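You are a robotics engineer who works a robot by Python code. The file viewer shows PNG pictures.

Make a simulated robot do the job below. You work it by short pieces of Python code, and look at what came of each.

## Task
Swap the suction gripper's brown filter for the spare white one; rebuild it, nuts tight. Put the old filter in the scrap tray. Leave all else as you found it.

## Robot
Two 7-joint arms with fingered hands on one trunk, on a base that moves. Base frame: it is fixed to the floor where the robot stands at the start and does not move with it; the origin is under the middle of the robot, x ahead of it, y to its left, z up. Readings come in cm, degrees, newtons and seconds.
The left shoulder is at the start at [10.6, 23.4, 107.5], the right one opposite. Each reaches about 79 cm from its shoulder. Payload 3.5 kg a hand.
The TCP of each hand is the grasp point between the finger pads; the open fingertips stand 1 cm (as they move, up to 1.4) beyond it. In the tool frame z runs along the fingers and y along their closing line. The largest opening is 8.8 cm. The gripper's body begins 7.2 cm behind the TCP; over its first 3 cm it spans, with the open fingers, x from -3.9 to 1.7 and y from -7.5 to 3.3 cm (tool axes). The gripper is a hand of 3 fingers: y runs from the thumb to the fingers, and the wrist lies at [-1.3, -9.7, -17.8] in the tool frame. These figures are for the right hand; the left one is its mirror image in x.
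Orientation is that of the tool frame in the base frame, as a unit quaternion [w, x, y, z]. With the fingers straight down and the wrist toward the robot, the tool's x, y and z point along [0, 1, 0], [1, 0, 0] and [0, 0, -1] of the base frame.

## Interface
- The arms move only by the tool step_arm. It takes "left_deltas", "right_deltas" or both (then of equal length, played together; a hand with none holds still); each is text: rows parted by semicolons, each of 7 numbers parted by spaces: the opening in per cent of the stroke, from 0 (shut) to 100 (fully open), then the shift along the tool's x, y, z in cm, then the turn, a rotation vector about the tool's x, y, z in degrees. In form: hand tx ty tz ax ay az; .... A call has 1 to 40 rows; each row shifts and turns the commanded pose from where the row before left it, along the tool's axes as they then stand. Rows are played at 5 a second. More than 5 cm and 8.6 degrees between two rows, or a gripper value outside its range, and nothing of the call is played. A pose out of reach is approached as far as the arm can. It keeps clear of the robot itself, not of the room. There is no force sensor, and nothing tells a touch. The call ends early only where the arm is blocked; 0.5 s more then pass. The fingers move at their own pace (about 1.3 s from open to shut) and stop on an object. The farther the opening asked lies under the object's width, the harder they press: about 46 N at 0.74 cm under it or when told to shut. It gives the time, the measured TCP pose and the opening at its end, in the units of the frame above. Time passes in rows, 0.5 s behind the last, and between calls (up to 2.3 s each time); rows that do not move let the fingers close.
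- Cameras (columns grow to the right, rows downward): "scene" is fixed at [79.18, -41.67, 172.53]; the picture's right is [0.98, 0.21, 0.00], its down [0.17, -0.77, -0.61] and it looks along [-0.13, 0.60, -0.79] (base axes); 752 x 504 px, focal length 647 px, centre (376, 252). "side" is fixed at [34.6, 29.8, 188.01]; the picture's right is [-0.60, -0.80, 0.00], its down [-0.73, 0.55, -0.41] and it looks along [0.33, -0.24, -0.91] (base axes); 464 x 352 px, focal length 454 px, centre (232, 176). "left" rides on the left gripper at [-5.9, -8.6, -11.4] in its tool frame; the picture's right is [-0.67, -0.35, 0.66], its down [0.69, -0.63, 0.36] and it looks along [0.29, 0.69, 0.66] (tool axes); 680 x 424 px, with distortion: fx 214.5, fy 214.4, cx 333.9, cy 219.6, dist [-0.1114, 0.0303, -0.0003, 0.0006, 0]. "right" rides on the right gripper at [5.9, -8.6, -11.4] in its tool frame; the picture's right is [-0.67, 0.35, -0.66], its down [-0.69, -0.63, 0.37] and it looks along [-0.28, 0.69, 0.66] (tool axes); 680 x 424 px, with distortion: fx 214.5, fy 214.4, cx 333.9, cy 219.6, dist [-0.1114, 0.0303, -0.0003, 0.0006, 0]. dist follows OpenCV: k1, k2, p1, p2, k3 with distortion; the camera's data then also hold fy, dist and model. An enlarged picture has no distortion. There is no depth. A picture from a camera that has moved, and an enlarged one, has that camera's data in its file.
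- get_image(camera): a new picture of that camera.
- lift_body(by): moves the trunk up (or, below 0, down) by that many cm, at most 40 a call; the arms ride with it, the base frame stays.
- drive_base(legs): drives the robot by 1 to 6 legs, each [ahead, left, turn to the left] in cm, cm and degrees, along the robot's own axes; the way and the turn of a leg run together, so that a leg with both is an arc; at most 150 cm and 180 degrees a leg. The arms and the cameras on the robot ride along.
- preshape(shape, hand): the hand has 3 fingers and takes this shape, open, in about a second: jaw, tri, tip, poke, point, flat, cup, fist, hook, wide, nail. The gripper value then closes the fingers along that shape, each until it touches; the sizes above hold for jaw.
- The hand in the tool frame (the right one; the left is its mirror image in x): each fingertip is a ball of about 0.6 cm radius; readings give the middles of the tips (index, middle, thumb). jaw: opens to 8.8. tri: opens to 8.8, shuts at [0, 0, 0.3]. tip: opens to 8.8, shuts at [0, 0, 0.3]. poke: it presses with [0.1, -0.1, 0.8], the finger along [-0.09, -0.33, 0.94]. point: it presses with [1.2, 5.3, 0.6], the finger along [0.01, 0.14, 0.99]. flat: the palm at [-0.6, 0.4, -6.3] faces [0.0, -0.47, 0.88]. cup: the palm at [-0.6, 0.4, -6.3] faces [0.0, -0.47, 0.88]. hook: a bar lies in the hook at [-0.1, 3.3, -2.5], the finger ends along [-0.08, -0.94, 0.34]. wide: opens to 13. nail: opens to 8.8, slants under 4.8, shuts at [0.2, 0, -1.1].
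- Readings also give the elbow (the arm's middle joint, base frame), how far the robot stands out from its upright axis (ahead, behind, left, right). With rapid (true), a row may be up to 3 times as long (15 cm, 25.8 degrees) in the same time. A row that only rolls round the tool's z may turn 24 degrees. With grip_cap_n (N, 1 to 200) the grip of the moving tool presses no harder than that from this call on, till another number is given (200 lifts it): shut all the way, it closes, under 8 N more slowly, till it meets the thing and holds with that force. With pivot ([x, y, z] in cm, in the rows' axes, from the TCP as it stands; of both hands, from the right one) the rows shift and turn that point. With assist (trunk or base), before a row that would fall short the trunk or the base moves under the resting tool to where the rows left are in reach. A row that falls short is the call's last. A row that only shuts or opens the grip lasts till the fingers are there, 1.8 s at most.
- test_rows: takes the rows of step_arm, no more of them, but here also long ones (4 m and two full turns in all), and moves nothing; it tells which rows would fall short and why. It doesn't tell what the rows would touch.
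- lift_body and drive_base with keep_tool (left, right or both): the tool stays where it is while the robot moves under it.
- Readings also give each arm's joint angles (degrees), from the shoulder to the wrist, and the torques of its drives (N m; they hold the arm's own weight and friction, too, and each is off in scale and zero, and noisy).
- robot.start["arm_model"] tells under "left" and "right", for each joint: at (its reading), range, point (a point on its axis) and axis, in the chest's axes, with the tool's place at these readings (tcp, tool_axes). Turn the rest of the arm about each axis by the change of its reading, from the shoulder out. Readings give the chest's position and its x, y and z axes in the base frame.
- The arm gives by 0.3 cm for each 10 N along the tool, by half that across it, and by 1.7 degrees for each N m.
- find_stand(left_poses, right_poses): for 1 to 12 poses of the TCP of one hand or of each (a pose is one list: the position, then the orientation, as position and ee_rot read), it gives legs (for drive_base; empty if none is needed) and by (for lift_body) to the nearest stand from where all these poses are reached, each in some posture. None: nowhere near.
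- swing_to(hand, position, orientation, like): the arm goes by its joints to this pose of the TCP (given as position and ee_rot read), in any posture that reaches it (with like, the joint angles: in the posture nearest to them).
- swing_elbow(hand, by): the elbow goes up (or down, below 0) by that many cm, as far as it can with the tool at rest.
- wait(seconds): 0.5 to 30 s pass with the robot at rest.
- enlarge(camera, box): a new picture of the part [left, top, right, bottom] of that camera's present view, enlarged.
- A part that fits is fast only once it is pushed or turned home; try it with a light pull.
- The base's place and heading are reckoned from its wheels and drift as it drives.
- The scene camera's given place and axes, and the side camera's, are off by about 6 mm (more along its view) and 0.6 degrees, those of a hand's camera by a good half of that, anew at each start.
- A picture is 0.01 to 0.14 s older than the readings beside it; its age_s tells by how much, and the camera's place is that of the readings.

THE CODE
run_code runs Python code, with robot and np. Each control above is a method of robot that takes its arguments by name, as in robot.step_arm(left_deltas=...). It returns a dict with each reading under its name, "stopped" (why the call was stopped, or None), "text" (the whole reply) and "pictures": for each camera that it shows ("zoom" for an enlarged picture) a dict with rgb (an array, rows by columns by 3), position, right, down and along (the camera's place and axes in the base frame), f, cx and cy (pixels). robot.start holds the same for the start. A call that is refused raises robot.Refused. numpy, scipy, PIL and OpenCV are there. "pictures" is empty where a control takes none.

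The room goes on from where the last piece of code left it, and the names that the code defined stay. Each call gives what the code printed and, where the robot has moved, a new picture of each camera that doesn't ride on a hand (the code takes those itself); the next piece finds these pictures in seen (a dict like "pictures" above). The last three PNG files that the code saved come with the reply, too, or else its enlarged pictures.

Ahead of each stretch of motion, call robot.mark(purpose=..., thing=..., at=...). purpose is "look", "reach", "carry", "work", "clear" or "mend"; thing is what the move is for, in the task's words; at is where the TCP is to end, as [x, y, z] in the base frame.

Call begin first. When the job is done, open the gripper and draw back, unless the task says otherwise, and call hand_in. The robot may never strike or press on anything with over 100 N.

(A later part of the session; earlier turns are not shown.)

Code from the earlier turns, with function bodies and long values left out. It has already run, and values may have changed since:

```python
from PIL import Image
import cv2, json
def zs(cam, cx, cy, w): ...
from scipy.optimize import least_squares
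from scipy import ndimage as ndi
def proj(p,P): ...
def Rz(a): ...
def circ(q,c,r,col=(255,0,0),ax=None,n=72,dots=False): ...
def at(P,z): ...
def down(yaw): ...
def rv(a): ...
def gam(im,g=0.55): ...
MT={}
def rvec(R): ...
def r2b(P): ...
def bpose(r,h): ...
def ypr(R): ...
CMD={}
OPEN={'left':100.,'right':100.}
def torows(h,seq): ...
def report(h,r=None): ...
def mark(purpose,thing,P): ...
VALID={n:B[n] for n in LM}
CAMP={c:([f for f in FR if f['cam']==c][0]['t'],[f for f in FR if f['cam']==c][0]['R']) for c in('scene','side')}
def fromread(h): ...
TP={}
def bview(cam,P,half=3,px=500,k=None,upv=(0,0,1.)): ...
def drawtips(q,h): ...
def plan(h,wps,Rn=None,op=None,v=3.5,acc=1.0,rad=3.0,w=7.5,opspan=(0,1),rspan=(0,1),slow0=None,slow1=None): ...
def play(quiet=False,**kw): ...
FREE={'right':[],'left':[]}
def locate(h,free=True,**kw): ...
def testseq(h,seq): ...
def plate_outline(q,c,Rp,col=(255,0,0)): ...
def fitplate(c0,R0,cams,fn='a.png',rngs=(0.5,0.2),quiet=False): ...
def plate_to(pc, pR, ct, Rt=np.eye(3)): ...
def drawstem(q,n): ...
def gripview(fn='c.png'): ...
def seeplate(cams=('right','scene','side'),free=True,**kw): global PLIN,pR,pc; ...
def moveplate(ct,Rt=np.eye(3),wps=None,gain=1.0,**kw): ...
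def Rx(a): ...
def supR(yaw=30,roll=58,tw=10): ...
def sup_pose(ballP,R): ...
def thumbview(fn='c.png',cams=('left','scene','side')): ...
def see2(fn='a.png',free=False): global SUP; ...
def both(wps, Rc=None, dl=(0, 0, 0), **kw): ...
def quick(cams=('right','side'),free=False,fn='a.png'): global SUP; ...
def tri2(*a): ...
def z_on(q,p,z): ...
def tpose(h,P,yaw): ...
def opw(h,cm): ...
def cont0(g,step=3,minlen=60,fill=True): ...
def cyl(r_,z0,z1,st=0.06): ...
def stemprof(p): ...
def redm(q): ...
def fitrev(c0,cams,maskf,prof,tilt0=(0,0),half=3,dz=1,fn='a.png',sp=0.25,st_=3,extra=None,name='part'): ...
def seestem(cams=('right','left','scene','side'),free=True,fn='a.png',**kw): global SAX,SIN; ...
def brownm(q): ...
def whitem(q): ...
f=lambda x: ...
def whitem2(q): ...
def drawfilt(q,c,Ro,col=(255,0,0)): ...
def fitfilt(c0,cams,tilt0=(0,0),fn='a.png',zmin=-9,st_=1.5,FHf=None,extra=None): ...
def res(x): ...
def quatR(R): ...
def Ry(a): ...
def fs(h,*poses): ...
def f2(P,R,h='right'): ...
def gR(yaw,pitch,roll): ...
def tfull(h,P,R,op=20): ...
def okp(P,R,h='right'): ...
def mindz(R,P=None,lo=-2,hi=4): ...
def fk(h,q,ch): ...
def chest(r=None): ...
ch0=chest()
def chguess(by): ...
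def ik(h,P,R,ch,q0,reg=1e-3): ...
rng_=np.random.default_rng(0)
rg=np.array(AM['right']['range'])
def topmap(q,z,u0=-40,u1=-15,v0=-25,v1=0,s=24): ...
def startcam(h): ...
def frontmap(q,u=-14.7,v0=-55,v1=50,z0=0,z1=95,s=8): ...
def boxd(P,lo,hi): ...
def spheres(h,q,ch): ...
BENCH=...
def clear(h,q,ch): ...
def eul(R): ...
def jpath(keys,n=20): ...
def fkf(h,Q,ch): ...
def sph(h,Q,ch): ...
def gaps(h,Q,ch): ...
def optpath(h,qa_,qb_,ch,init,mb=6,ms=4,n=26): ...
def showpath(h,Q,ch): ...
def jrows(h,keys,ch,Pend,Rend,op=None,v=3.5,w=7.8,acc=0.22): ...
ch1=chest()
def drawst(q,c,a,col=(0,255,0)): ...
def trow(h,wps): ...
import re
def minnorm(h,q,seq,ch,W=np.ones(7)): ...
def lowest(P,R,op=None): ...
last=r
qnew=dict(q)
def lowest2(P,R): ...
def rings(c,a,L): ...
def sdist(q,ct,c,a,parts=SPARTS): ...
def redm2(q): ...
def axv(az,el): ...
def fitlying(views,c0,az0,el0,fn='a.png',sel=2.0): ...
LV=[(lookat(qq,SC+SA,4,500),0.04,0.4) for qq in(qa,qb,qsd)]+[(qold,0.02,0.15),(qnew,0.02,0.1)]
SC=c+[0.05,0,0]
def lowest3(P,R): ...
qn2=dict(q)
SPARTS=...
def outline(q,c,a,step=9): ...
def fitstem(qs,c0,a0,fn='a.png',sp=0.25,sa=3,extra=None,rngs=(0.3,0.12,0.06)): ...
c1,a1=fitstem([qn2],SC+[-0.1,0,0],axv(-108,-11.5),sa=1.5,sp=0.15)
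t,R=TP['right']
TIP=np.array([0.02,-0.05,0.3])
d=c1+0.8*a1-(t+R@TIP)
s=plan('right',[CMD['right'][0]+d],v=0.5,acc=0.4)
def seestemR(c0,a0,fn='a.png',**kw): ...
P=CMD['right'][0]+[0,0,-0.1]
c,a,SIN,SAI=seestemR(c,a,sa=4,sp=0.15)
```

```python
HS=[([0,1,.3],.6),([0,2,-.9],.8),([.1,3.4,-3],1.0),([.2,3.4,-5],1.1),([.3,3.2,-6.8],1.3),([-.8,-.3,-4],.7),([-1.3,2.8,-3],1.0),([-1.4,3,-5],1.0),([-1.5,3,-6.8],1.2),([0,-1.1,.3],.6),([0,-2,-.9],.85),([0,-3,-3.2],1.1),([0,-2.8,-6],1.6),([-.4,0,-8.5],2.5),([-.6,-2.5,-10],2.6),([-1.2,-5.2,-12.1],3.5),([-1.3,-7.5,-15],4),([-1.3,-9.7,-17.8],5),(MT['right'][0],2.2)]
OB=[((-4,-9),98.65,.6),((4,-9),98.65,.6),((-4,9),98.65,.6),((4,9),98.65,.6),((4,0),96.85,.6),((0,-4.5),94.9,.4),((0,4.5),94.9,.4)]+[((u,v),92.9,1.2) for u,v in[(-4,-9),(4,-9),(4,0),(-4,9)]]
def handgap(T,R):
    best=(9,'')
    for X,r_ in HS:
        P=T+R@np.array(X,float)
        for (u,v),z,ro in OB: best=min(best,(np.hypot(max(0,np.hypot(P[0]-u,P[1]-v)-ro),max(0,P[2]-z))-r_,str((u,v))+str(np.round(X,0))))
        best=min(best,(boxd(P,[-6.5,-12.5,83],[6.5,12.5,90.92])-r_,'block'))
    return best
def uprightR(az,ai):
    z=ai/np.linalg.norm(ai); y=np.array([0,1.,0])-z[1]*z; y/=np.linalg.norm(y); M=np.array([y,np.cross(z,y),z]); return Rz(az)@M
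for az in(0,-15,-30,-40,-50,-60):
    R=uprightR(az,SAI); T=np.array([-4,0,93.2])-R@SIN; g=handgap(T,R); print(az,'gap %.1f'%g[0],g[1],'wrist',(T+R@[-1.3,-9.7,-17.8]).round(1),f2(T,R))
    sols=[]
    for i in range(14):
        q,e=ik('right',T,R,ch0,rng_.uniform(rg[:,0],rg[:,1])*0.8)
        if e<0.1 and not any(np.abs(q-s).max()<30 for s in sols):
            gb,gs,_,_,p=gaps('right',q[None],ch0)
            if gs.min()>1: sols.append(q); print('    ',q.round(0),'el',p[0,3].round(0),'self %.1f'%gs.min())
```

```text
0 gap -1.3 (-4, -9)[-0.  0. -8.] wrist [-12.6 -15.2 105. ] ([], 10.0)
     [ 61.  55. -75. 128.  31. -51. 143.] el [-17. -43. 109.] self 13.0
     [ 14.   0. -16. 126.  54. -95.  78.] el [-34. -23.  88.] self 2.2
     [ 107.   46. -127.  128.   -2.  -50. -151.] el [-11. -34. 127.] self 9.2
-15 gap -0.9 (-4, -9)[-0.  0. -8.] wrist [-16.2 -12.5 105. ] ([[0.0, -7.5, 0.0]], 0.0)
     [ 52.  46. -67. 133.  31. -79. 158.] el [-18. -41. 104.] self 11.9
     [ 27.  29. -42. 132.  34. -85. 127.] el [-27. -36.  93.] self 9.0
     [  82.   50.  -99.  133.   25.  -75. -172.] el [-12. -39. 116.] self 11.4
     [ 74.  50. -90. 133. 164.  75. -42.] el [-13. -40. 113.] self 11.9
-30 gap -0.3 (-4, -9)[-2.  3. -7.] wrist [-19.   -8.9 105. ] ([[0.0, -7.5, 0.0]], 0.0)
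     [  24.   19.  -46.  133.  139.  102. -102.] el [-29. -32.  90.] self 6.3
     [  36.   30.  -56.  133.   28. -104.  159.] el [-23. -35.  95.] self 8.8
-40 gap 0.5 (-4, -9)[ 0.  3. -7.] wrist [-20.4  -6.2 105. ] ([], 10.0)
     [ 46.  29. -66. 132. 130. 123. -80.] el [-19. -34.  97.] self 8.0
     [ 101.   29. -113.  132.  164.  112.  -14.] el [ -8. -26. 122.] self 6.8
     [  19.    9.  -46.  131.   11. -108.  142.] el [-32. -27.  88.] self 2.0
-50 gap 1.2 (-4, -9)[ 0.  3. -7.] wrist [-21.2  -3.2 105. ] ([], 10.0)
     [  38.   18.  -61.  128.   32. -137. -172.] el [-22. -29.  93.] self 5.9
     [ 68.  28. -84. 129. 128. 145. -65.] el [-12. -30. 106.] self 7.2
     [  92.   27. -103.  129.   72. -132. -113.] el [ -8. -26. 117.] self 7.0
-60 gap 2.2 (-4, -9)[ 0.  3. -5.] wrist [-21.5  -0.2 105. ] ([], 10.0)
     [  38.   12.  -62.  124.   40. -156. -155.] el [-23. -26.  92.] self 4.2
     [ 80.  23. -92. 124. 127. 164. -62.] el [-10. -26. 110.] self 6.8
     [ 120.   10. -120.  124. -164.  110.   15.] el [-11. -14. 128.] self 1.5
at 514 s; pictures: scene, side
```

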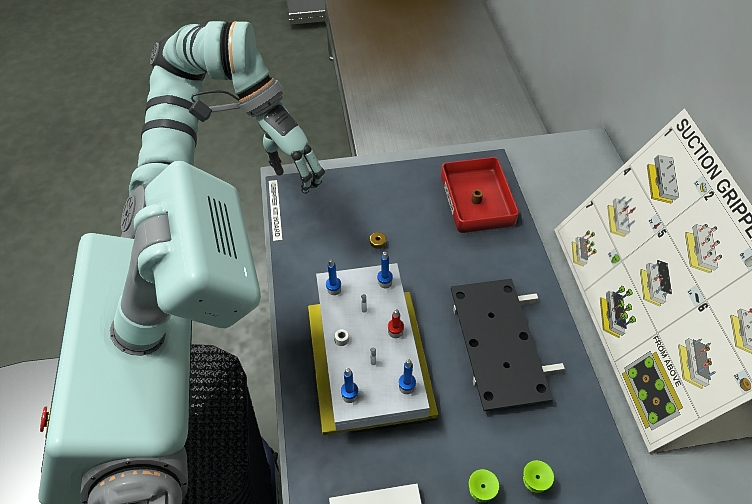

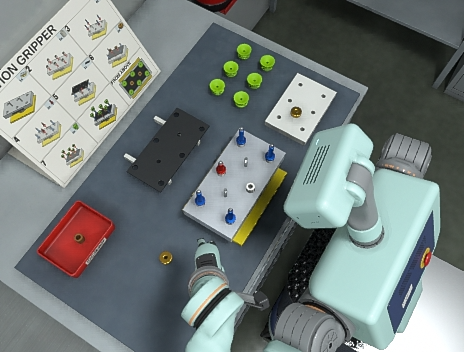

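```python
print({k:np.round(VALID[k],2).tolist() for k in VALID if k.startswith('hole')})
qg=np.array(last['right_joint angles']); print(qg)
for hole in[(1,-35.5),(-6,-35.5),(1,-29.5)]:
  for az in(-20,0,20,40):
    R=uprightR(az,SAI); T=np.array([*hole,86.3])-R@SIN; sols=[]
    for seed in([40,60,-70,110,-140,50,-60],[60,60,-90,110,-100,50,-120],[40,60,-70,110,-20,-40,-150],[70,60,-100,110,-150,30,-30],[20,50,-40,110,-120,60,-120],[40,60,-70,110,30,-40,150]):
        q,e=ik('right',T,R,ch0,np.array(seed,float))
        if e<0.1 and not any(np.abs(q-s).max()<25 for s in sols):
            gb,gs,_,_,p=gaps('right',q[None],ch0); sols.append(q); print(hole,az,q.round(0),'el',p[0,3].round(0),'gap %.1f'%gb[0,:8].min())
```

```text
{'hole0': [-6.01, -23.48, 85.42], 'hole1': [-6.0, -29.48, 85.43], 'hole2': [-6.0, -35.47, 85.43], 'hole3': [0.99, -23.48, 85.43], 'hole4': [1.0, -29.48, 85.43], 'hole5': [0.99, -35.47, 85.42]}
[ 17.3  22.5 -38.5  49.1 -99.3  70.5 -46.5]
(1, -35.5) -20 [  23.   89.  -53.  105. -145.   -4.  -67.] el [-34. -54. 115.] gap 8.4
(1, -35.5) -20 [  46.   92.  -83.  105.  -98.  -14. -104.] el [-31. -54. 118.] gap 8.4
(1, -35.5) -20 [  14.   85.  -41.  104.  -48.    5. -172.] el [-35. -54. 113.] gap 8.4
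(1, -35.5) -20 [  -2.   60.   -4.  103. -106.   37. -151.] el [-40. -51. 102.] gap 8.4
(1, -35.5) -20 [ 21.  88. -50. 105.  13.   4. 130.] el [-34. -54. 115.] gap 8.4
(1, -35.5) 0 [  51.   87.  -85.   90. -161.  -34.  -41.] el [-29. -53. 117.] gap 10.2
(1, -35.5) 0 [ 46.  87. -77.  90.  -5.  33. 127.] el [-30. -53. 116.] gap 10.2
(1, -35.5) 20 [  61.   78.  -94.   72. -163.  -62.  -32.] el [-24. -51. 116.] gap 11.0
(1, -35.5) 20 [ 57.  78. -86.  72. -22.  62. 118.] el [-25. -51. 115.] gap 11.0
(1, -35.5) 40 [  66.   66.  -95.   52. -162.  -91.  -26.] el [-19. -47. 113.] gap 10.9
(1, -35.5) 40 [ 66.  66. -97.  52. -34.  91. 100.] el [-19. -47. 113.] gap 10.9
(-6, -35.5) -20 [ -11.   89.  -22.  114. -148.   -3.  -72.] el [-41. -55. 115.] gap 10.1
(-6, -35.5) -20 [  43.  100.  -89.  116.  -85.  -23. -116.] el [-35. -54. 121.] gap 10.1
(-6, -35.5) -20 [ -18.   58.    6.  114. -105.   36. -154.] el [-47. -50. 103.] gap 10.1
(-6, -35.5) -20 [-12.  88. -21. 114.  10.   2. 127.] el [-41. -55. 115.] gap 10.1
(-6, -35.5) 0 [  36.   96.  -76.  103. -154.  -31.  -54.] el [-34. -54. 119.] gap 10.2
(-6, -35.5) 0 [ 29.  95. -67. 103.   5.  30. 115.] el [-34. -54. 119.] gap 10.2
(-6, -35.5) 20 [  55.   89.  -92.   89. -164.  -54.  -40.] el [-29. -53. 118.] gap 11.0
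(-6, -35.5) 20 [ 46.  89. -80.  89. -19.  55. 115.] el [-30. -53. 117.] gap 11.0
(-6, -35.5) 40 [  66.   80. -101.   75. -164.  -77.  -36.] el [-24. -51. 117.] gap 10.9
(-6, -35.5) 40 [ 59.  80. -90.  75. -34.  78. 104.] el [-25. -51. 116.] gap 10.9
(1, -29.5) -20 [  19.   82.  -44.  112. -157.   11.  -67.] el [-34. -54. 112.] gap 6.0
(1, -29.5) -20 [   9.   74.  -28.  112. -131.   19. -103.] el [-36. -53. 108.] gap 6.0
(1, -29.5) -20 [  43.   88.  -77.  113.  -37.  -14. -167.] el [-30. -53. 116.] gap 6.0
(1, -29.5) -20 [ 24.  84. -51. 112.  10. -10. 139.] el [-33. -54. 113.] gap 6.0
(1, -29.5) 0 [  55.   85.  -87.   99. -159.  -21.  -49.] el [-28. -52. 117.] gap 6.8
(1, -29.5) 0 [ 49.  85. -79.  99.  -1.  20. 131.] el [-28. -53. 116.] gap 6.8
(1, -29.5) 20 [  67.   78.  -99.   83. -164.  -48.  -37.] el [-23. -50. 117.] gap 7.9
(1, -29.5) 20 [ 59.  78. -87.  83. -19.  48. 125.] el [-24. -51. 115.] gap 7.9
(1, -29.5) 40 [  71.   67. -101.   65. -164.  -75.  -30.] el [-19. -47. 115.] gap 7.9
(1, -29.5) 40 [ 68.  67. -95.  65. -31.  76. 110.] el [-19. -47. 114.] gap 7.9
at 514 s; pictures: none, as the robot has not moved
```

```python
def inhand_img():
    p=zs('right',335,270,130); return np.asarray(p['rgb'])
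im0=inhand_img()
CMD['right']=(CMD['right'][0]+[0,0,0.25],CMD['right'][1])
mark('mend','fallen red stem',np.array([1,-35.5,86.0])-uprightR(-35,SAI)@SIN)
r=play(right=plan('right',[CMD['right'][0]+[0,0,1.0]],v=0.4,acc=0.3))
im1=inhand_img(); TP['right']=bpose(last,'right'); t,R=TP['right']
c,a,SIN,SAI=seestemR(t+R@SIN,R@SAI,sa=4,sp=0.12)
r=robot.wait(seconds=3); last=r; report('right'); im2=inhand_img()
TP['right']=bpose(last,'right'); t,R=TP['right']
c,a,SIN2,SAI2=seestemR(t+R@SIN,R@SAI,sa=4,sp=0.12,fn='b.png')
Image.fromarray(np.hstack([gam(i,.6) for i in(im0,im1,im2)])).save('c.png')
```

```text
right t=515.2 pos [-24.23 -13.16  26.88] err [ 0.1  -0.14 -0.16] ypr [155.9  -49.82   0.13] w 0.56 tips [[0.08, 0.73, 0.44], [-0.74, -0.3, -4.64], [0.02, -1.26, 0.18]] 
  stem [-23.658 -12.205  26.636] axis [-0.346 -0.917 -0.199] az -110.7 el -11.5 sd [0.02 0.07 0.02 0.38 0.54] [44]
  in hand [-0.52 -0.13  1.  ] [ 0.783 -0.058 -0.619] pinch at s=0.86, tips above axis by 0.214, y off 0.13
right t=518.2 pos [-24.2  -13.16  26.88] err [ 0.14 -0.15 -0.16] ypr [156.12 -49.79   0.22] w 0.52 tips [[0.08, 0.73, 0.44], [-0.83, -0.1, -4.86], [0.15, -1.25, 0.16]] 
  stem [-23.556 -12.308  26.573] axis [-0.408 -0.893 -0.19 ] az -114.6 el -11.0 sd [0.02 0.07 0.02 0.3  0.46] [53]
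  in hand [-0.43 -0.24  0.99] [ 0.779  0.013 -0.627] pinch at s=0.79, tips above axis by 0.255, y off 0.18
at 518 s; pictures: scene, side, a.png, b.png
```

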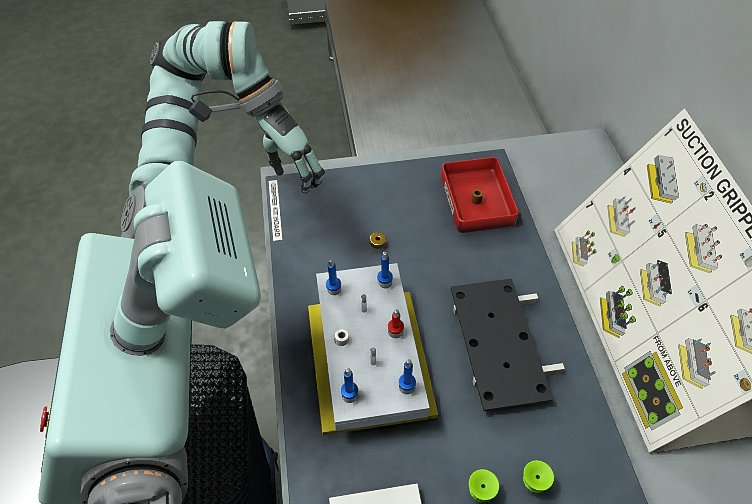

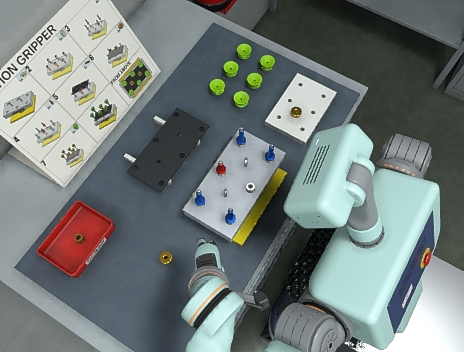

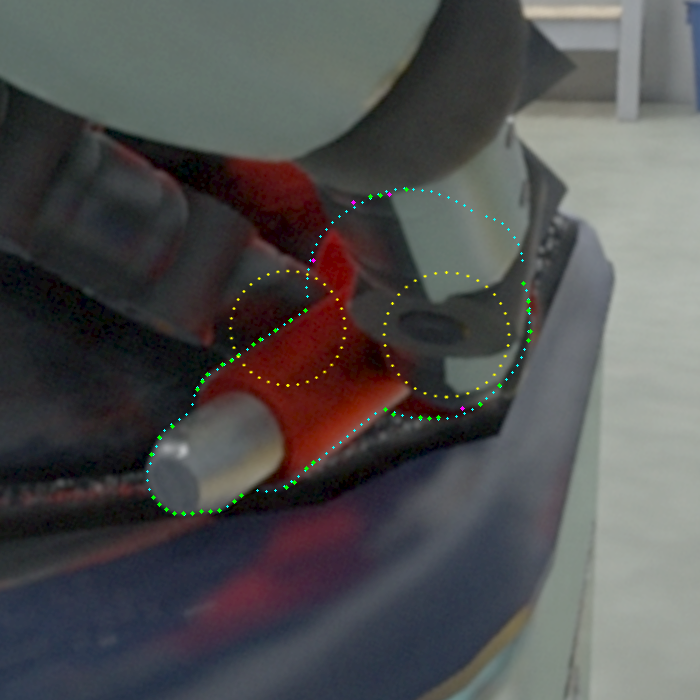

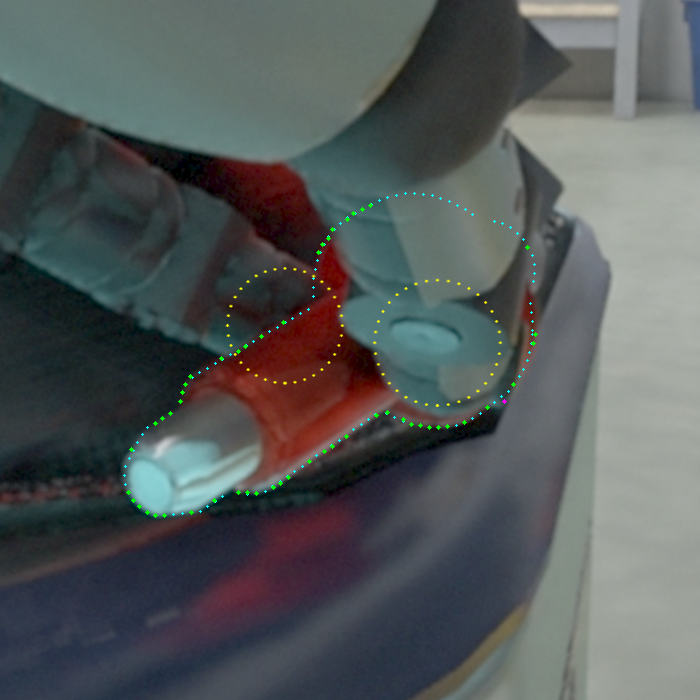

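```python
P=CMD['right'][0]+[0,0,-0.85]
s=plan('right',[P],v=0.5,acc=0.5); r=play(right=s+[(21,P,CMD['right'][1])])
c,a,SIN,SAI=seestemR(np.array([-23.58,-12.3,25.86]),axv(-114,-11.5),sa=3,sp=0.15)
def limitz(P,R):
    # lowest height of the point TIP for this hand orientation, from the tester's shortfall
    T=P-R@TIP; out=[]
    for z0 in(24.5,24.525,24.55,24.575):
        s=robot.test_rows(right_deltas=torows('right',[(OPEN['right'],at(T,26.5),R),(OPEN['right'],at(T,z0),R)]))['text']; m=re.search(r'row (\d): (.*?); short by ([\d.]+) cm',s)
        if m.group(1)!='2': return m.group(0)
        out.append(z0+float(m.group(3))+(R@TIP)[2])
    return round(float(np.mean(out)),3)
GB=c+0.6*a; print(GB)
for roll in(-50,-42,-34):
  for pitch in(0,-3,-6,-9):
    R=down(154)@Ry(roll); R=rv(np.radians(pitch)*down(154)[:,0])@R; W=at(GB,25.9)+R@[-1.3,-9.7,-17.8]; print(roll,pitch,limitz(GB,R),'wrist gap %.1f'%(boxd(W,*BENCH[2])-4.9))
```

```text
right t=520.3 pos [-24.38 -13.17  26.07] err [-0.05 -0.15 -0.12] ypr [156.12 -49.79   0.22] w 1.78 tips [[0.0, 1.64, 0.48], [-0.85, -0.39, -4.08], [0.12, -1.6, 0.29]] 
  stem [-23.501 -12.479  25.882] axis [-0.421 -0.886 -0.196] az -115.4 el -11.3 sd [0.02 0.07 0.02 0.3  0.38] [56]
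  in hand [-0.49 -0.52  0.87] [ 0.782  0.027 -0.622] pinch at s=0.77, tips above axis by 0.134, y off 0.45
[-23.753 -13.011  25.764]
-50 0 25.929 wrist gap 1.3
-50 -3 26.027 wrist gap 0.7
-50 -6 26.15 wrist gap 0.1
-50 -9 26.324 wrist gap -0.4
-42 0 26.001 wrist gap 0.8
-42 -3 26.174 wrist gap 0.0
-42 -6 26.297 wrist gap -0.7
-42 -9 26.296 wrist gap -1.4
-34 0 26.028 wrist gap 0.7
-34 -3 26.15 wrist gap -0.2
-34 -6 26.274 wrist gap -1.1
-34 -9 row 1: the arm would meet the robot's body; short by 0.3 cm wrist gap -2.0
at 520 s; pictures: scene, side, a.png
```

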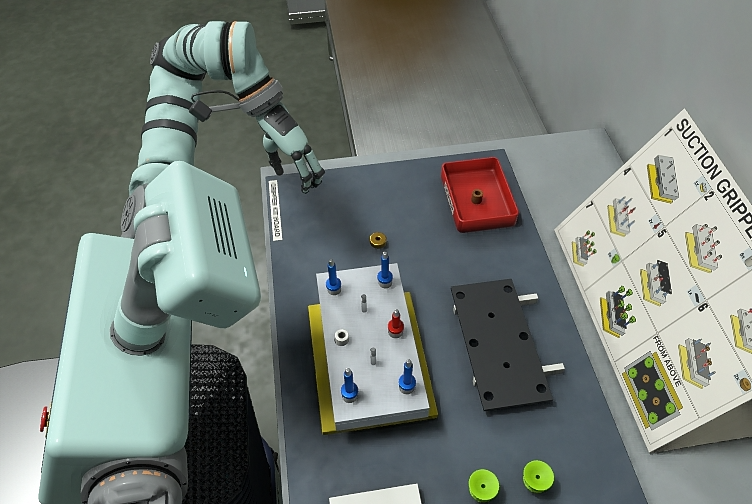

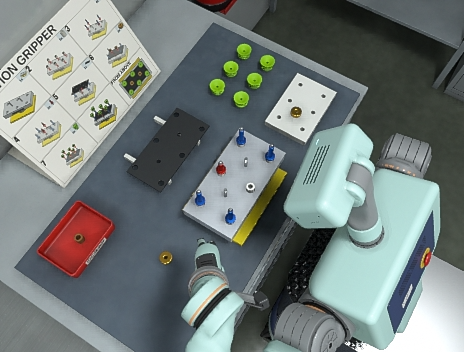

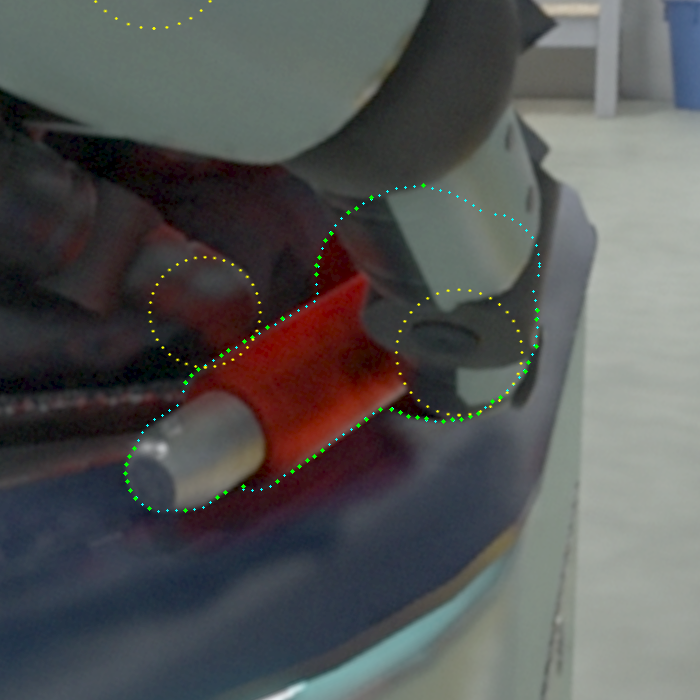

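```python
print('now',limitz(GB,CMD['right'][1]),'cmd tip z',(CMD['right'][0]+CMD['right'][1]@TIP)[2])
for roll in(-58,-54,-50,-44):
  for pitch in(0,3,6,9):
    R=down(155)@Ry(roll); R=rv(np.radians(pitch)*down(155)[:,0])@R; W=at(GB,25.9)+R@[-1.3,-9.7,-17.8]; print(roll,pitch,limitz(GB,R),'wrist gap %.1f'%(boxd(W,*BENCH[2])-4.9))
```

```text
now 25.929 cmd tip z 25.98153837952369
-58 0 25.937 wrist gap 1.7
-58 3 25.964 wrist gap 2.2
-58 6 26.118 wrist gap 2.7
-58 9 26.122 wrist gap 3.3
-54 0 25.945 wrist gap 1.3
-54 3 25.948 wrist gap 1.9
-54 6 26.051 wrist gap 2.5
-54 9 26.23 wrist gap 3.1
-50 0 25.929 wrist gap 1.0
-50 3 26.032 wrist gap 1.6
-50 6 26.086 wrist gap 2.3
-50 9 26.215 wrist gap 3.0
-44 0 26.008 wrist gap 0.6
-44 3 26.011 wrist gap 1.4
-44 6 26.139 wrist gap 2.2
-44 9 26.318 wrist gap 3.0
at 520 s; pictures: scene, side
```

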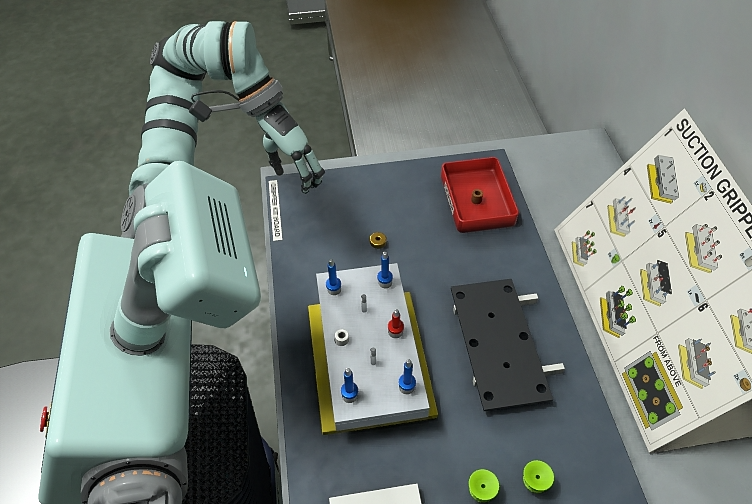

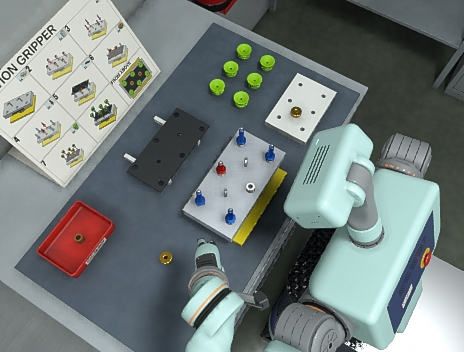

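```python
P=CMD['right'][0]-0.17*at(a,0)+[0,0,-0.09]
r=play(right=[(21,P,CMD['right'][1]),(21,P,CMD['right'][1]),(0,P,CMD['right'][1])],grip_cap_n=2)
t,R=bpose(last,'right'); c,a,SIN,SAI=seestemR(c+[-0.2,0.1,0],a,sa=3,sp=0.15)
```

```text
right t=521.9 pos [-24.25 -13.05  26.04] err [ 0.01 -0.18 -0.06] ypr [156.12 -49.79   0.22] w 0.93 tips [[0.13, 1.0, 0.37], [-0.75, -0.33, -4.21], [-0.02, -1.29, 0.23]] 
  stem [-23.763 -12.403  25.893] axis [-0.406 -0.893 -0.197] az -114.5 el -11.3 sd [0.02 0.07 0.02 0.32 0.51] [56]
  in hand [-0.39 -0.18  0.69] [ 0.783  0.011 -0.622] pinch at s=0.57, tips above axis by 0.053, y off 0.13
at 522 s; pictures: scene, side, a.png
```

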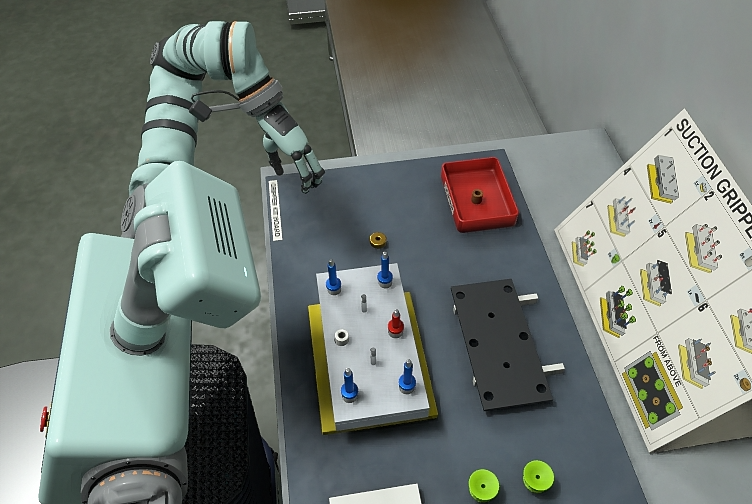

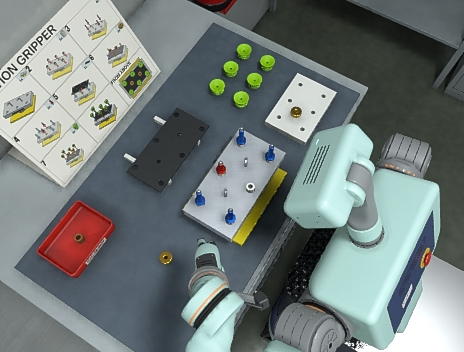

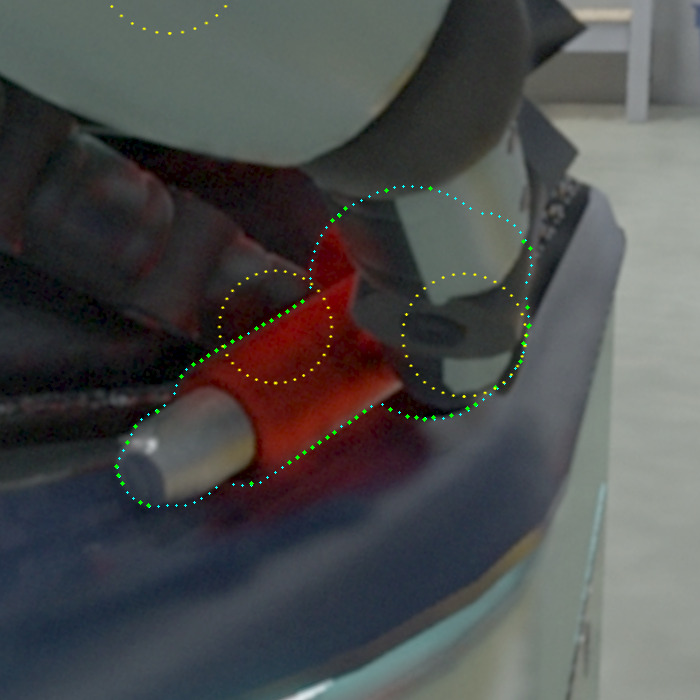

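```python
def ride(h,q,P,R,cha,chb,dz,n=10):
    for f in np.linspace(0,1,n+1)[1:]:
        ch=(cha[0]+(chb[0]-cha[0])*f,rv(f*rvec(chb[1]@cha[1].T))@cha[1]); q=minnorm(h,q,[(0,P+[0,0,dz*f],R)],ch)[-1]
        if f in(.5,1): showpath(h,q[None],ch)
    return q
PB=np.array([-29.5,-26,34.]); RB=gR(158,0,-42)
keep=CMD['right']; CMD['right']=(keep[0]+[0,0,.8],keep[1])
sA=plan('right',[CMD['right'][0]+[-.9,-3,1.8],PB],RB,v=3,acc=0.7,rad=4,rspan=(0.25,1)); 
QA=minnorm('right',last['right_joint angles'],sA,ch1); showpath('right',QA[::3],ch1); CMD['right']=keep; print(len(sA),testseq('right',sA))
qB=ride('right',QA[-1],PB,RB,ch1,ch0,20)
HOLE=np.array([0.995,-35.47,85.425])
def planC(qB,az,V0=None):
    RC=uprightR(az,SAI); PC=HOLE+[0,0,3.0]-RC@SIN
    qC,e=ik('right',PC,RC,ch0,np.array([20,80,-45,112,-135,30,-100.])); print('target',qC.round(0),e)
    qU,e=ik('right',PC+[-1,-1,4],RC,ch0,qC)
    V,c_=optpath('right',qB,qU,ch0,V0 if V0 is not None else [[0,80,-40,105,-90,70,-50],[10,90,-50,112,-100,50,-85]],mb=5)
    return jrows('right',[qB,*V,qU,qC],ch0,PC,RC,v=4.2,w=8.2,acc=0.3),V
for az in(-25,-40):
    CMD['right']=(PB+[0,0,20],RB); sC,V=planC(qB,az); CMD['right']=keep
    print(az,len(sC)); showpath('right',minnorm('right',qB,sC,ch0)[list(range(0,len(sC),3))+[-1]],ch0)
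```

```text
[  16.   24.  -39.   53. -100.   70.  -44.] [-24. -13.  27.] [156.   0. -50.] el [-33. -35.  65.] gap 1.3 self -1.5
[ 10.  33. -37.  65. -99.  72. -41.] [-26. -18.  30.] [156.   0. -49.] el [-36. -39.  67.] gap 3.9 self 3.1
[   3.   44.  -36.   79. -102.   72.  -33.] [-29. -24.  33.] [158.   0. -43.] el [-38. -44.  71.] gap 4.5 self 8.4
9 every row is in reach
[   2.   43.  -39.   71. -101.   76.  -36.] [-30. -26.  44.] [158.  -0. -42.] el [-39. -44.  82.] gap 4.9 self 10.0
[   3.   38.  -44.   59. -100.   80.  -40.] [-30. -26.  54.] [158.  -0. -42.] el [-40. -42.  92.] gap 4.9 self 10.0
target [  -1.   78.  -20.  111. -137.   12.  -94.] 0.00025480600511383324
-25 28
[   3.   40.  -43.   60. -100.   80.  -41.] [-29. -27.  54.] [158.   1. -42.] el [-40. -42.  93.] gap 4.9 self 11.0
[ -1.  53. -39.  68. -99.  80. -51.] [-28. -36.  59.] [164.  10. -42.] el [-41. -47.  97.] gap 5.2 self 14.7
[  -4.   65.  -35.   76. -102.   74.  -61.] [-25. -44.  63.] [-178.   27.  -35.] el [-42. -51. 103.] gap 6.1 self 16.5
[  -5.   74.  -30.   83. -105.   65.  -69.] [-20. -50.  68.] [-153.   40.  -20.] el [-41. -53. 107.] gap 5.2 self 17.5
[  -7.   81.  -26.   90. -109.   56.  -76.] [-15. -53.  74.] [-121.   43.    1.] el [-41. -54. 111.] gap 5.5 self 18.1
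[  -8.   88.  -21.   96. -114.   47.  -81.] [-10. -54.  79.] [-90.  36.  19.] el [-40. -55. 115.] gap 6.1 self 18.3
[  -9.   93.  -16.  102. -120.   37.  -85.] [ -5. -52.  85.] [-66.  24.  30.] el [-40. -55. 118.] gap 5.1 self 18.4
[ -10.   96.  -12.  108. -127.   26.  -88.] [ -1. -48.  90.] [-46.  10.  36.] el [-39. -55. 119.] gap 5.7 self 18.3
[  -9.   90.  -11.  114. -131.   13.  -92.] [ -0. -39.  93.] [-27.   1.  47.] el [-40. -55. 116.] gap 4.1 self 18.4
[  -1.   78.  -19.  111. -136.   12.  -96.] [  1. -36.  89.] [-25.  -1.  52.] el [-39. -54. 110.] gap 0.2 self 17.9
[  -1.   78.  -19.  111. -136.   12.  -96.] [  1. -36.  89.] [-25.  -1.  52.] el [-39. -54. 110.] gap 0.2 self 17.9
target [  -8.   57.   -3.  119. -164.   39.  -95.] 0.0006800934945814852
-40 28
[  1.  40. -42.  62. -99.  80. -40.] [-29. -26.  55.] [157.  -0. -44.] el [-41. -42.  93.] gap 5.3 self 9.9
[-13.  52. -29.  86. -89.  77. -42.] [-27. -29.  65.] [150.   7. -55.] el [-47. -48.  98.] gap 7.6 self 12.8
[-28.  66. -11. 107. -84.  71. -50.] [-25. -32.  76.] [154.  24. -61.] el [-50. -52. 107.] gap 6.3 self 16.7
[-36.  74.   5. 120. -83.  67. -58.] [-21. -33.  85.] [167.  43. -59.] el [-50. -53. 112.] gap 5.4 self 17.5
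[-40.  76.  15. 126. -89.  62. -66.] [-18. -33.  89.] [-165.   64.  -38.] el [-50. -53. 114.] gap 5.0 self 17.6
[-43.  77.  22. 130. -98.  55. -73.] [-16. -34.  91.] [-95.  69.  17.] el [-50. -54. 115.] gap 4.9 self 17.7
[ -44.   78.   26.  132. -112.   47.  -76.] [-13. -36.  93.] [-62.  48.  44.] el [-50. -54. 116.] gap 5.0 self 17.7
[ -35.   78.   17.  130. -136.   39.  -71.] [ -8. -38.  94.] [-51.  26.  53.] el [-48. -54. 114.] gap 4.8 self 17.9
[ -16.   74.    2.  126. -161.   37.  -74.] [ -2. -37.  94.] [-42.   4.  53.] el [-44. -54. 109.] gap 4.9 self 17.8
[  -7.   65.   -9.  119. -171.   35.  -78.] [  1. -36.  89.] [-40.  -1.  52.] el [-42. -52. 104.] gap 0.2 self 16.9
[  -7.   65.   -9.  119. -171.   35.  -78.] [  1. -36.  89.] [-40.  -1.  52.] el [-42. -52. 104.] gap 0.2 self 16.9
at 522 s; pictures: scene, side
```

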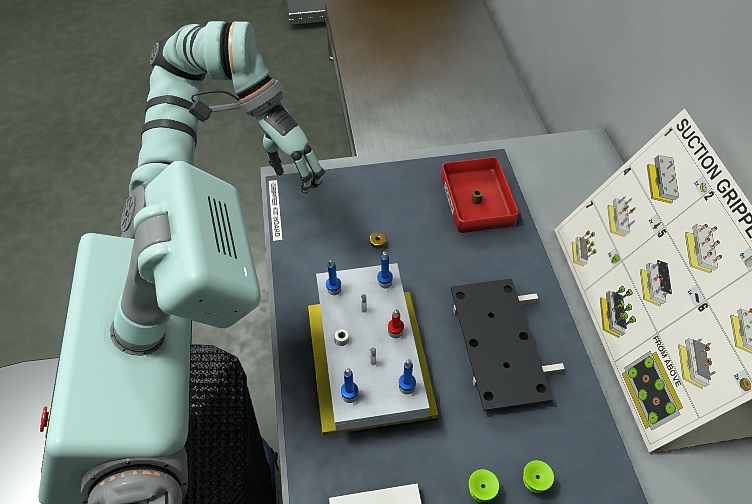

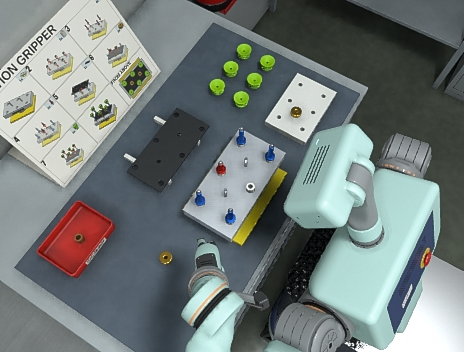

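```python
r=play(right=plan('right',[CMD['right'][0]+[0,0,0.8]],v=0.4,acc=0.4))
t,R=bpose(last,'right'); c,a,SIN,SAI=seestemR(t+R@SIN,R@SAI,sa=3,sp=0.08)
r=robot.wait(seconds=3); last=r; report('right')
t,R=bpose(last,'right'); c,a,SIN2,SAI2=seestemR(t+R@SIN,R@SAI,sa=3,sp=0.08,fn='b.png')
```

```text
right t=523.0 pos [-24.26 -12.98  26.75] err [-0.   -0.11 -0.15] ypr [156.12 -49.79   0.22] w 0.93 tips [[-0.07, 0.87, 0.42], [-0.75, -0.33, -4.21], [-0.02, -1.29, 0.23]] 
  stem [-23.786 -12.318  26.614] axis [-0.421 -0.883 -0.208] az -115.5 el -12.0 sd [0.02 0.05 0.01 0.29 0.41] [57]
  in hand [-0.41 -0.17  0.7 ] [ 0.79   0.029 -0.612] pinch at s=0.58, tips above axis by 0.052, y off 0.10
right t=526.0 pos [-24.27 -12.98  26.74] err [-0.01 -0.12 -0.16] ypr [156.12 -49.79   0.22] w 0.93 tips [[-0.07, 0.87, 0.42], [-0.75, -0.33, -4.21], [-0.02, -1.29, 0.23]] 
  stem [-23.786 -12.324  26.599] axis [-0.425 -0.881 -0.207] az -115.7 el -12.0 sd [0.02 0.05 0.02 0.33 0.4 ] [56]
  in hand [-0.41 -0.17  0.7 ] [ 0.79   0.032 -0.613] pinch at s=0.59, tips above axis by 0.056, y off 0.10
at 526 s; pictures: scene, side, a.png, b.png
```

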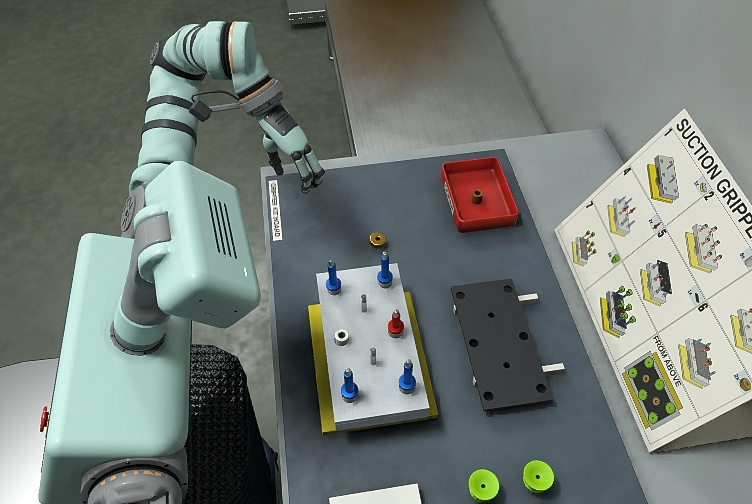

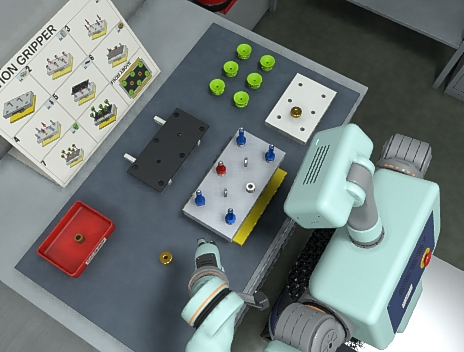

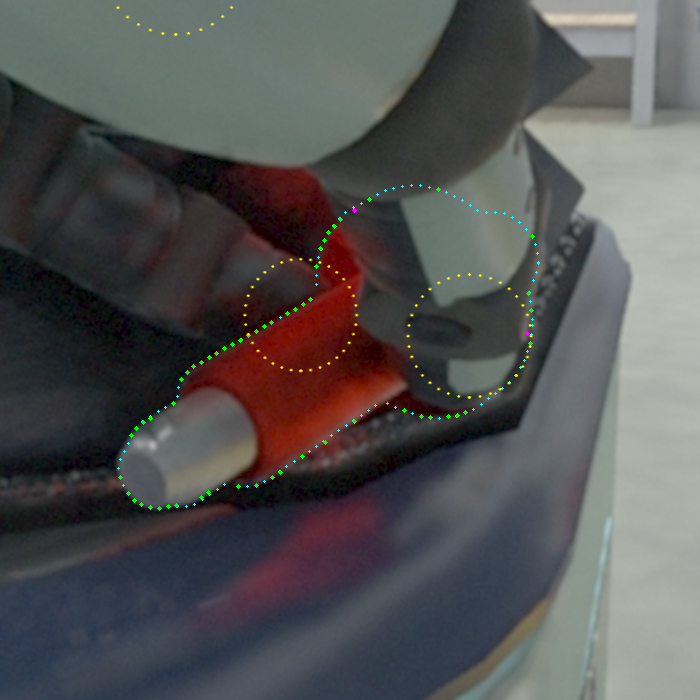

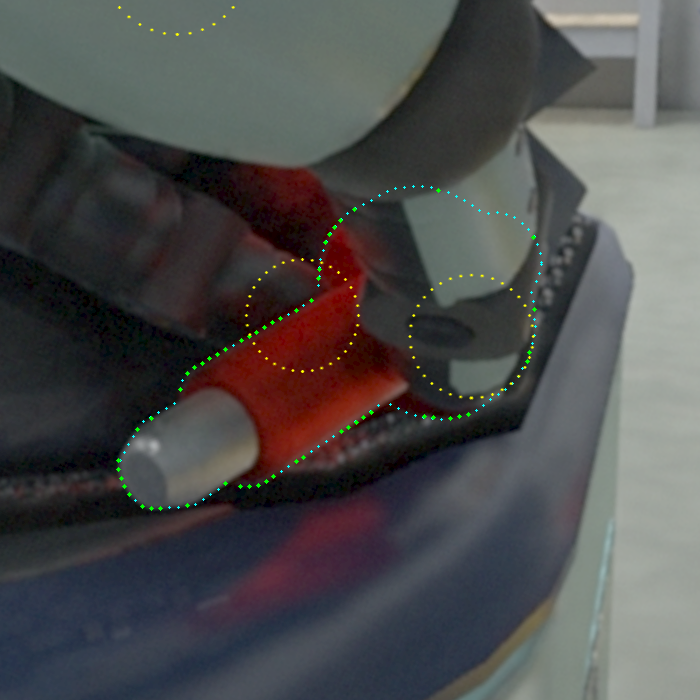

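```python
SIN,SAI=SIN2,SAI2
sA=plan('right',[CMD['right'][0]+[-.9,-3,1.8],PB],RB,v=2.6,acc=0.6,rad=4,rspan=(0.25,1)); ts=testseq('right',sA); print(ts); assert 'every' in ts
r=play(right=sA)
r=robot.lift_body(by=20,keep_tool='left'); last=r; print(r['stopped'],r['text'].split('\n')[0],r['trunk travel left (down, up)'],r['chest position'])
CMD['right']=bpose(last,'right'); report('right'); report('left'); print(r['right_joint angles'],r['left_joint angles'],r2b(r['right_elbow']))
t,R=bpose(last,'right'); c,a,SIN,SAI=seestemR(t+R@SIN,R@SAI,sa=3,sp=0.08)
ch0=chest(); qB=np.array(r['right_joint angles']); sC,V=planC(qB,-27); print(len(sC),testseq('right',sC))
showpath('right',minnorm('right',qB,sC,ch0)[list(range(0,len(sC),3))+[-1]],ch0)
```

```text
every row is in reach
right t=528.4 pos [-29.54 -26.27  33.87] err [-0.04 -0.27 -0.13] ypr [158.03 -41.94   0.02] w 0.93 tips [[-0.07, 0.87, 0.42], [-0.75, -0.33, -4.21], [-0.02, -1.29, 0.23]] 
None time_s: 531.8 [-25.0, 20.4] [25.7, -12.23, 117.38]
right t=531.8 pos [-29.42 -26.18  53.87] err [0. 0. 0.] ypr [157.99 -42.2   -0.08] w 0.69 tips [[0.12, 0.91, 0.44], [-0.69, -0.31, -4.3], [-0.03, -1.22, 0.25]] 
left t=531.8 pos [ -8.1   22.05 102.82] err [-0.1   0.05 -0.18] ypr [-45.    -0.05  -0.07] w 4.26 tips [[-0.6, 2.69, 0.35], [0.99, 2.86, 0.38], [-0.02, -2.96, 0.32]] 
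[9.2, 43.4, -59.7, 58.9, -82.4, 70.9, -40.6] [123.5, 101.5, -121.9, 140.2, 97.3, -40.2, 27.7] [-37.172 -43.328  93.739]
  stem [-28.95  -25.513  53.592] axis [-0.351 -0.934 -0.067] az -110.6 el -3.8 sd [0.02 0.06 0.02 0.37 0.37] [52]
  in hand [-0.41 -0.19  0.74] [ 0.784 -0.025 -0.621] pinch at s=0.60, tips above axis by 0.079, y off 0.15
target [  -0.   78.  -19.  111. -138.   15.  -93.] 0.0002659918702524713
28 every row is in reach
[  9.  44. -59.  59. -82.  72. -42.] [-29. -27.  54.] [158.   1. -42.] el [-37. -44.  94.] gap 4.8 self 11.2
[  6.  57. -54.  65. -80.  71. -51.] [-27. -36.  58.] [160.  10. -42.] el [-39. -48.  99.] gap 5.1 self 15.2
[  4.  73. -49.  75. -81.  67. -60.] [-23. -46.  65.] [175.  26. -37.] el [-39. -52. 106.] gap 6.5 self 17.3
[  5.  83. -46.  84. -87.  60. -67.] [-19. -51.  71.] [-160.   38.  -23.] el [-38. -54. 112.] gap 4.9 self 18.1
[  5.  91. -43.  91. -93.  51. -72.] [-14. -53.  76.] [-128.   44.   -3.] el [-38. -55. 116.] gap 5.8 self 18.3
[   6.   97.  -41.   97. -102.   41.  -75.] [ -9. -53.  81.] [-97.  38.  17.] el [-38. -55. 119.] gap 6.1 self 18.3
[   7.  102.  -38.  104. -113.   31.  -76.] [ -5. -52.  86.] [-71.  27.  29.] el [-37. -54. 121.] gap 5.0 self 18.2
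[   7.  104.  -34.  110. -128.   21.  -72.] [ -2. -47.  91.] [-49.  14.  36.] el [-37. -54. 123.] gap 5.9 self 18.0
[  -2.   98.  -22.  115. -156.   10.  -57.] [ -0. -39.  93.] [-30.   3.  47.] el [-38. -54. 120.] gap 4.2 self 18.3
[   4.   84.  -28.  111. -162.   10.  -62.] [  1. -36.  89.] [-27.   1.  52.] el [-38. -54. 112.] gap 0.2 self 18.1
[   4.   84.  -28.  111. -162.   10.  -62.] [  1. -36.  89.] [-27.   1.  52.] el [-38. -54. 112.] gap 0.2 self 18.1
at 532 s; pictures: scene, side, a.png
```

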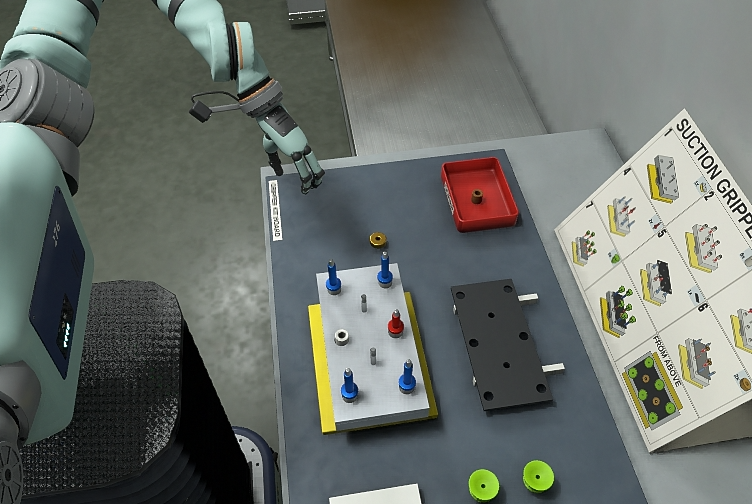

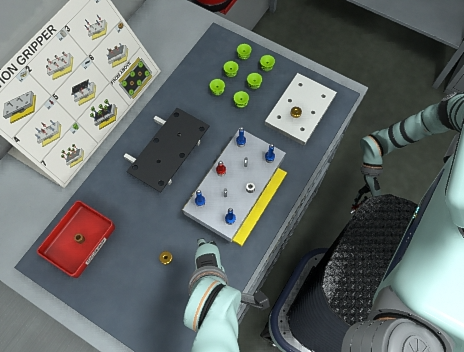

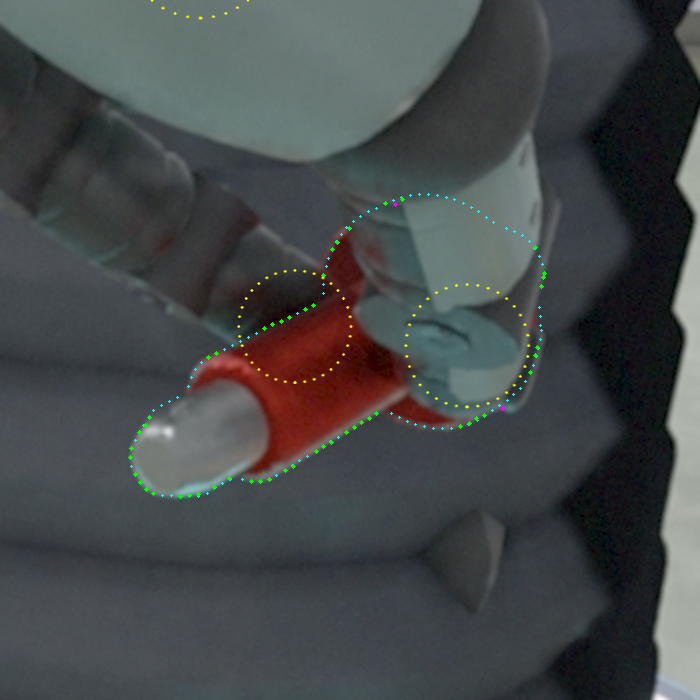

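```python
r=play(right=sC); print(r['right_joint angles'],r2b(r['right_elbow']))
FREE['right']=[]; t,R=locate('right')
def seestem3(cams,fn='a.png',sp=0.1,sa=3,half=3.4,extra=None):
    global SIN,SAI
    t,R=TP['right']; c0,a0=t+R@SIN,R@SAI
    c,a=fitstem([bview(cam,c0+0.7*a0,half,600) for cam in cams],c0,a0,fn=fn,sp=sp,sa=sa,extra=extra,rngs=(0.25,0.1,0.06)); SIN,SAI=(c-t)@R,a@R
    o=TIP-SIN; s_=o@SAI; o=o-s_*SAI; up_=np.cross(SAI,[0,1.,0]); up_/=np.linalg.norm(up_)
    print('  in hand',SIN.round(2),SAI.round(3),'s=%.2f off %.3f'%(s_,o@up_),'plug end',(c-2.05*a).round(2),'tilt %.1f'%np.degrees(np.arccos(a[2]))); return c,a
c,a=seestem3(('right','side'),extra=lambda q:circ(q,HOLE,0.55,(255,255,0),dots=True,n=20))
```

```text
right t=537.9 pos [  0.94 -35.57  89.26] err [-0.09  0.29  0.06] ypr [-26.55  51.67   1.27] w 0.69 tips [[0.12, 0.91, 0.44], [-0.69, -0.31, -4.3], [0.0, -1.03, 0.23]] 
[-0.1, 80.5, -21.3, 112.0, -146.5, 12.8, -81.8] [-38.534 -54.089 110.964]
  right see: 7/10 pts 21/21 edges rms 0.86 sd 0.007 tcp [  0.91 -35.63  89.24] [-26.67  51.52   1.24] vs read [-0.03 -0.06 -0.02] vs cmd [-0.12  0.22  0.04]
  stem [  0.968 -35.246  88.406] axis [0.009 0.018 1.   ] az 63.9 el 88.9 sd [0.01 0.01 0.01 0.22 0.22] [33, 23]
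  in hand [-0.42 -0.1   0.81] [ 0.795 -0.023 -0.607] s=0.66 off -0.133 plug end [  0.95 -35.28  86.36] tilt 1.1
at 538 s; pictures: scene, side, a.png
```

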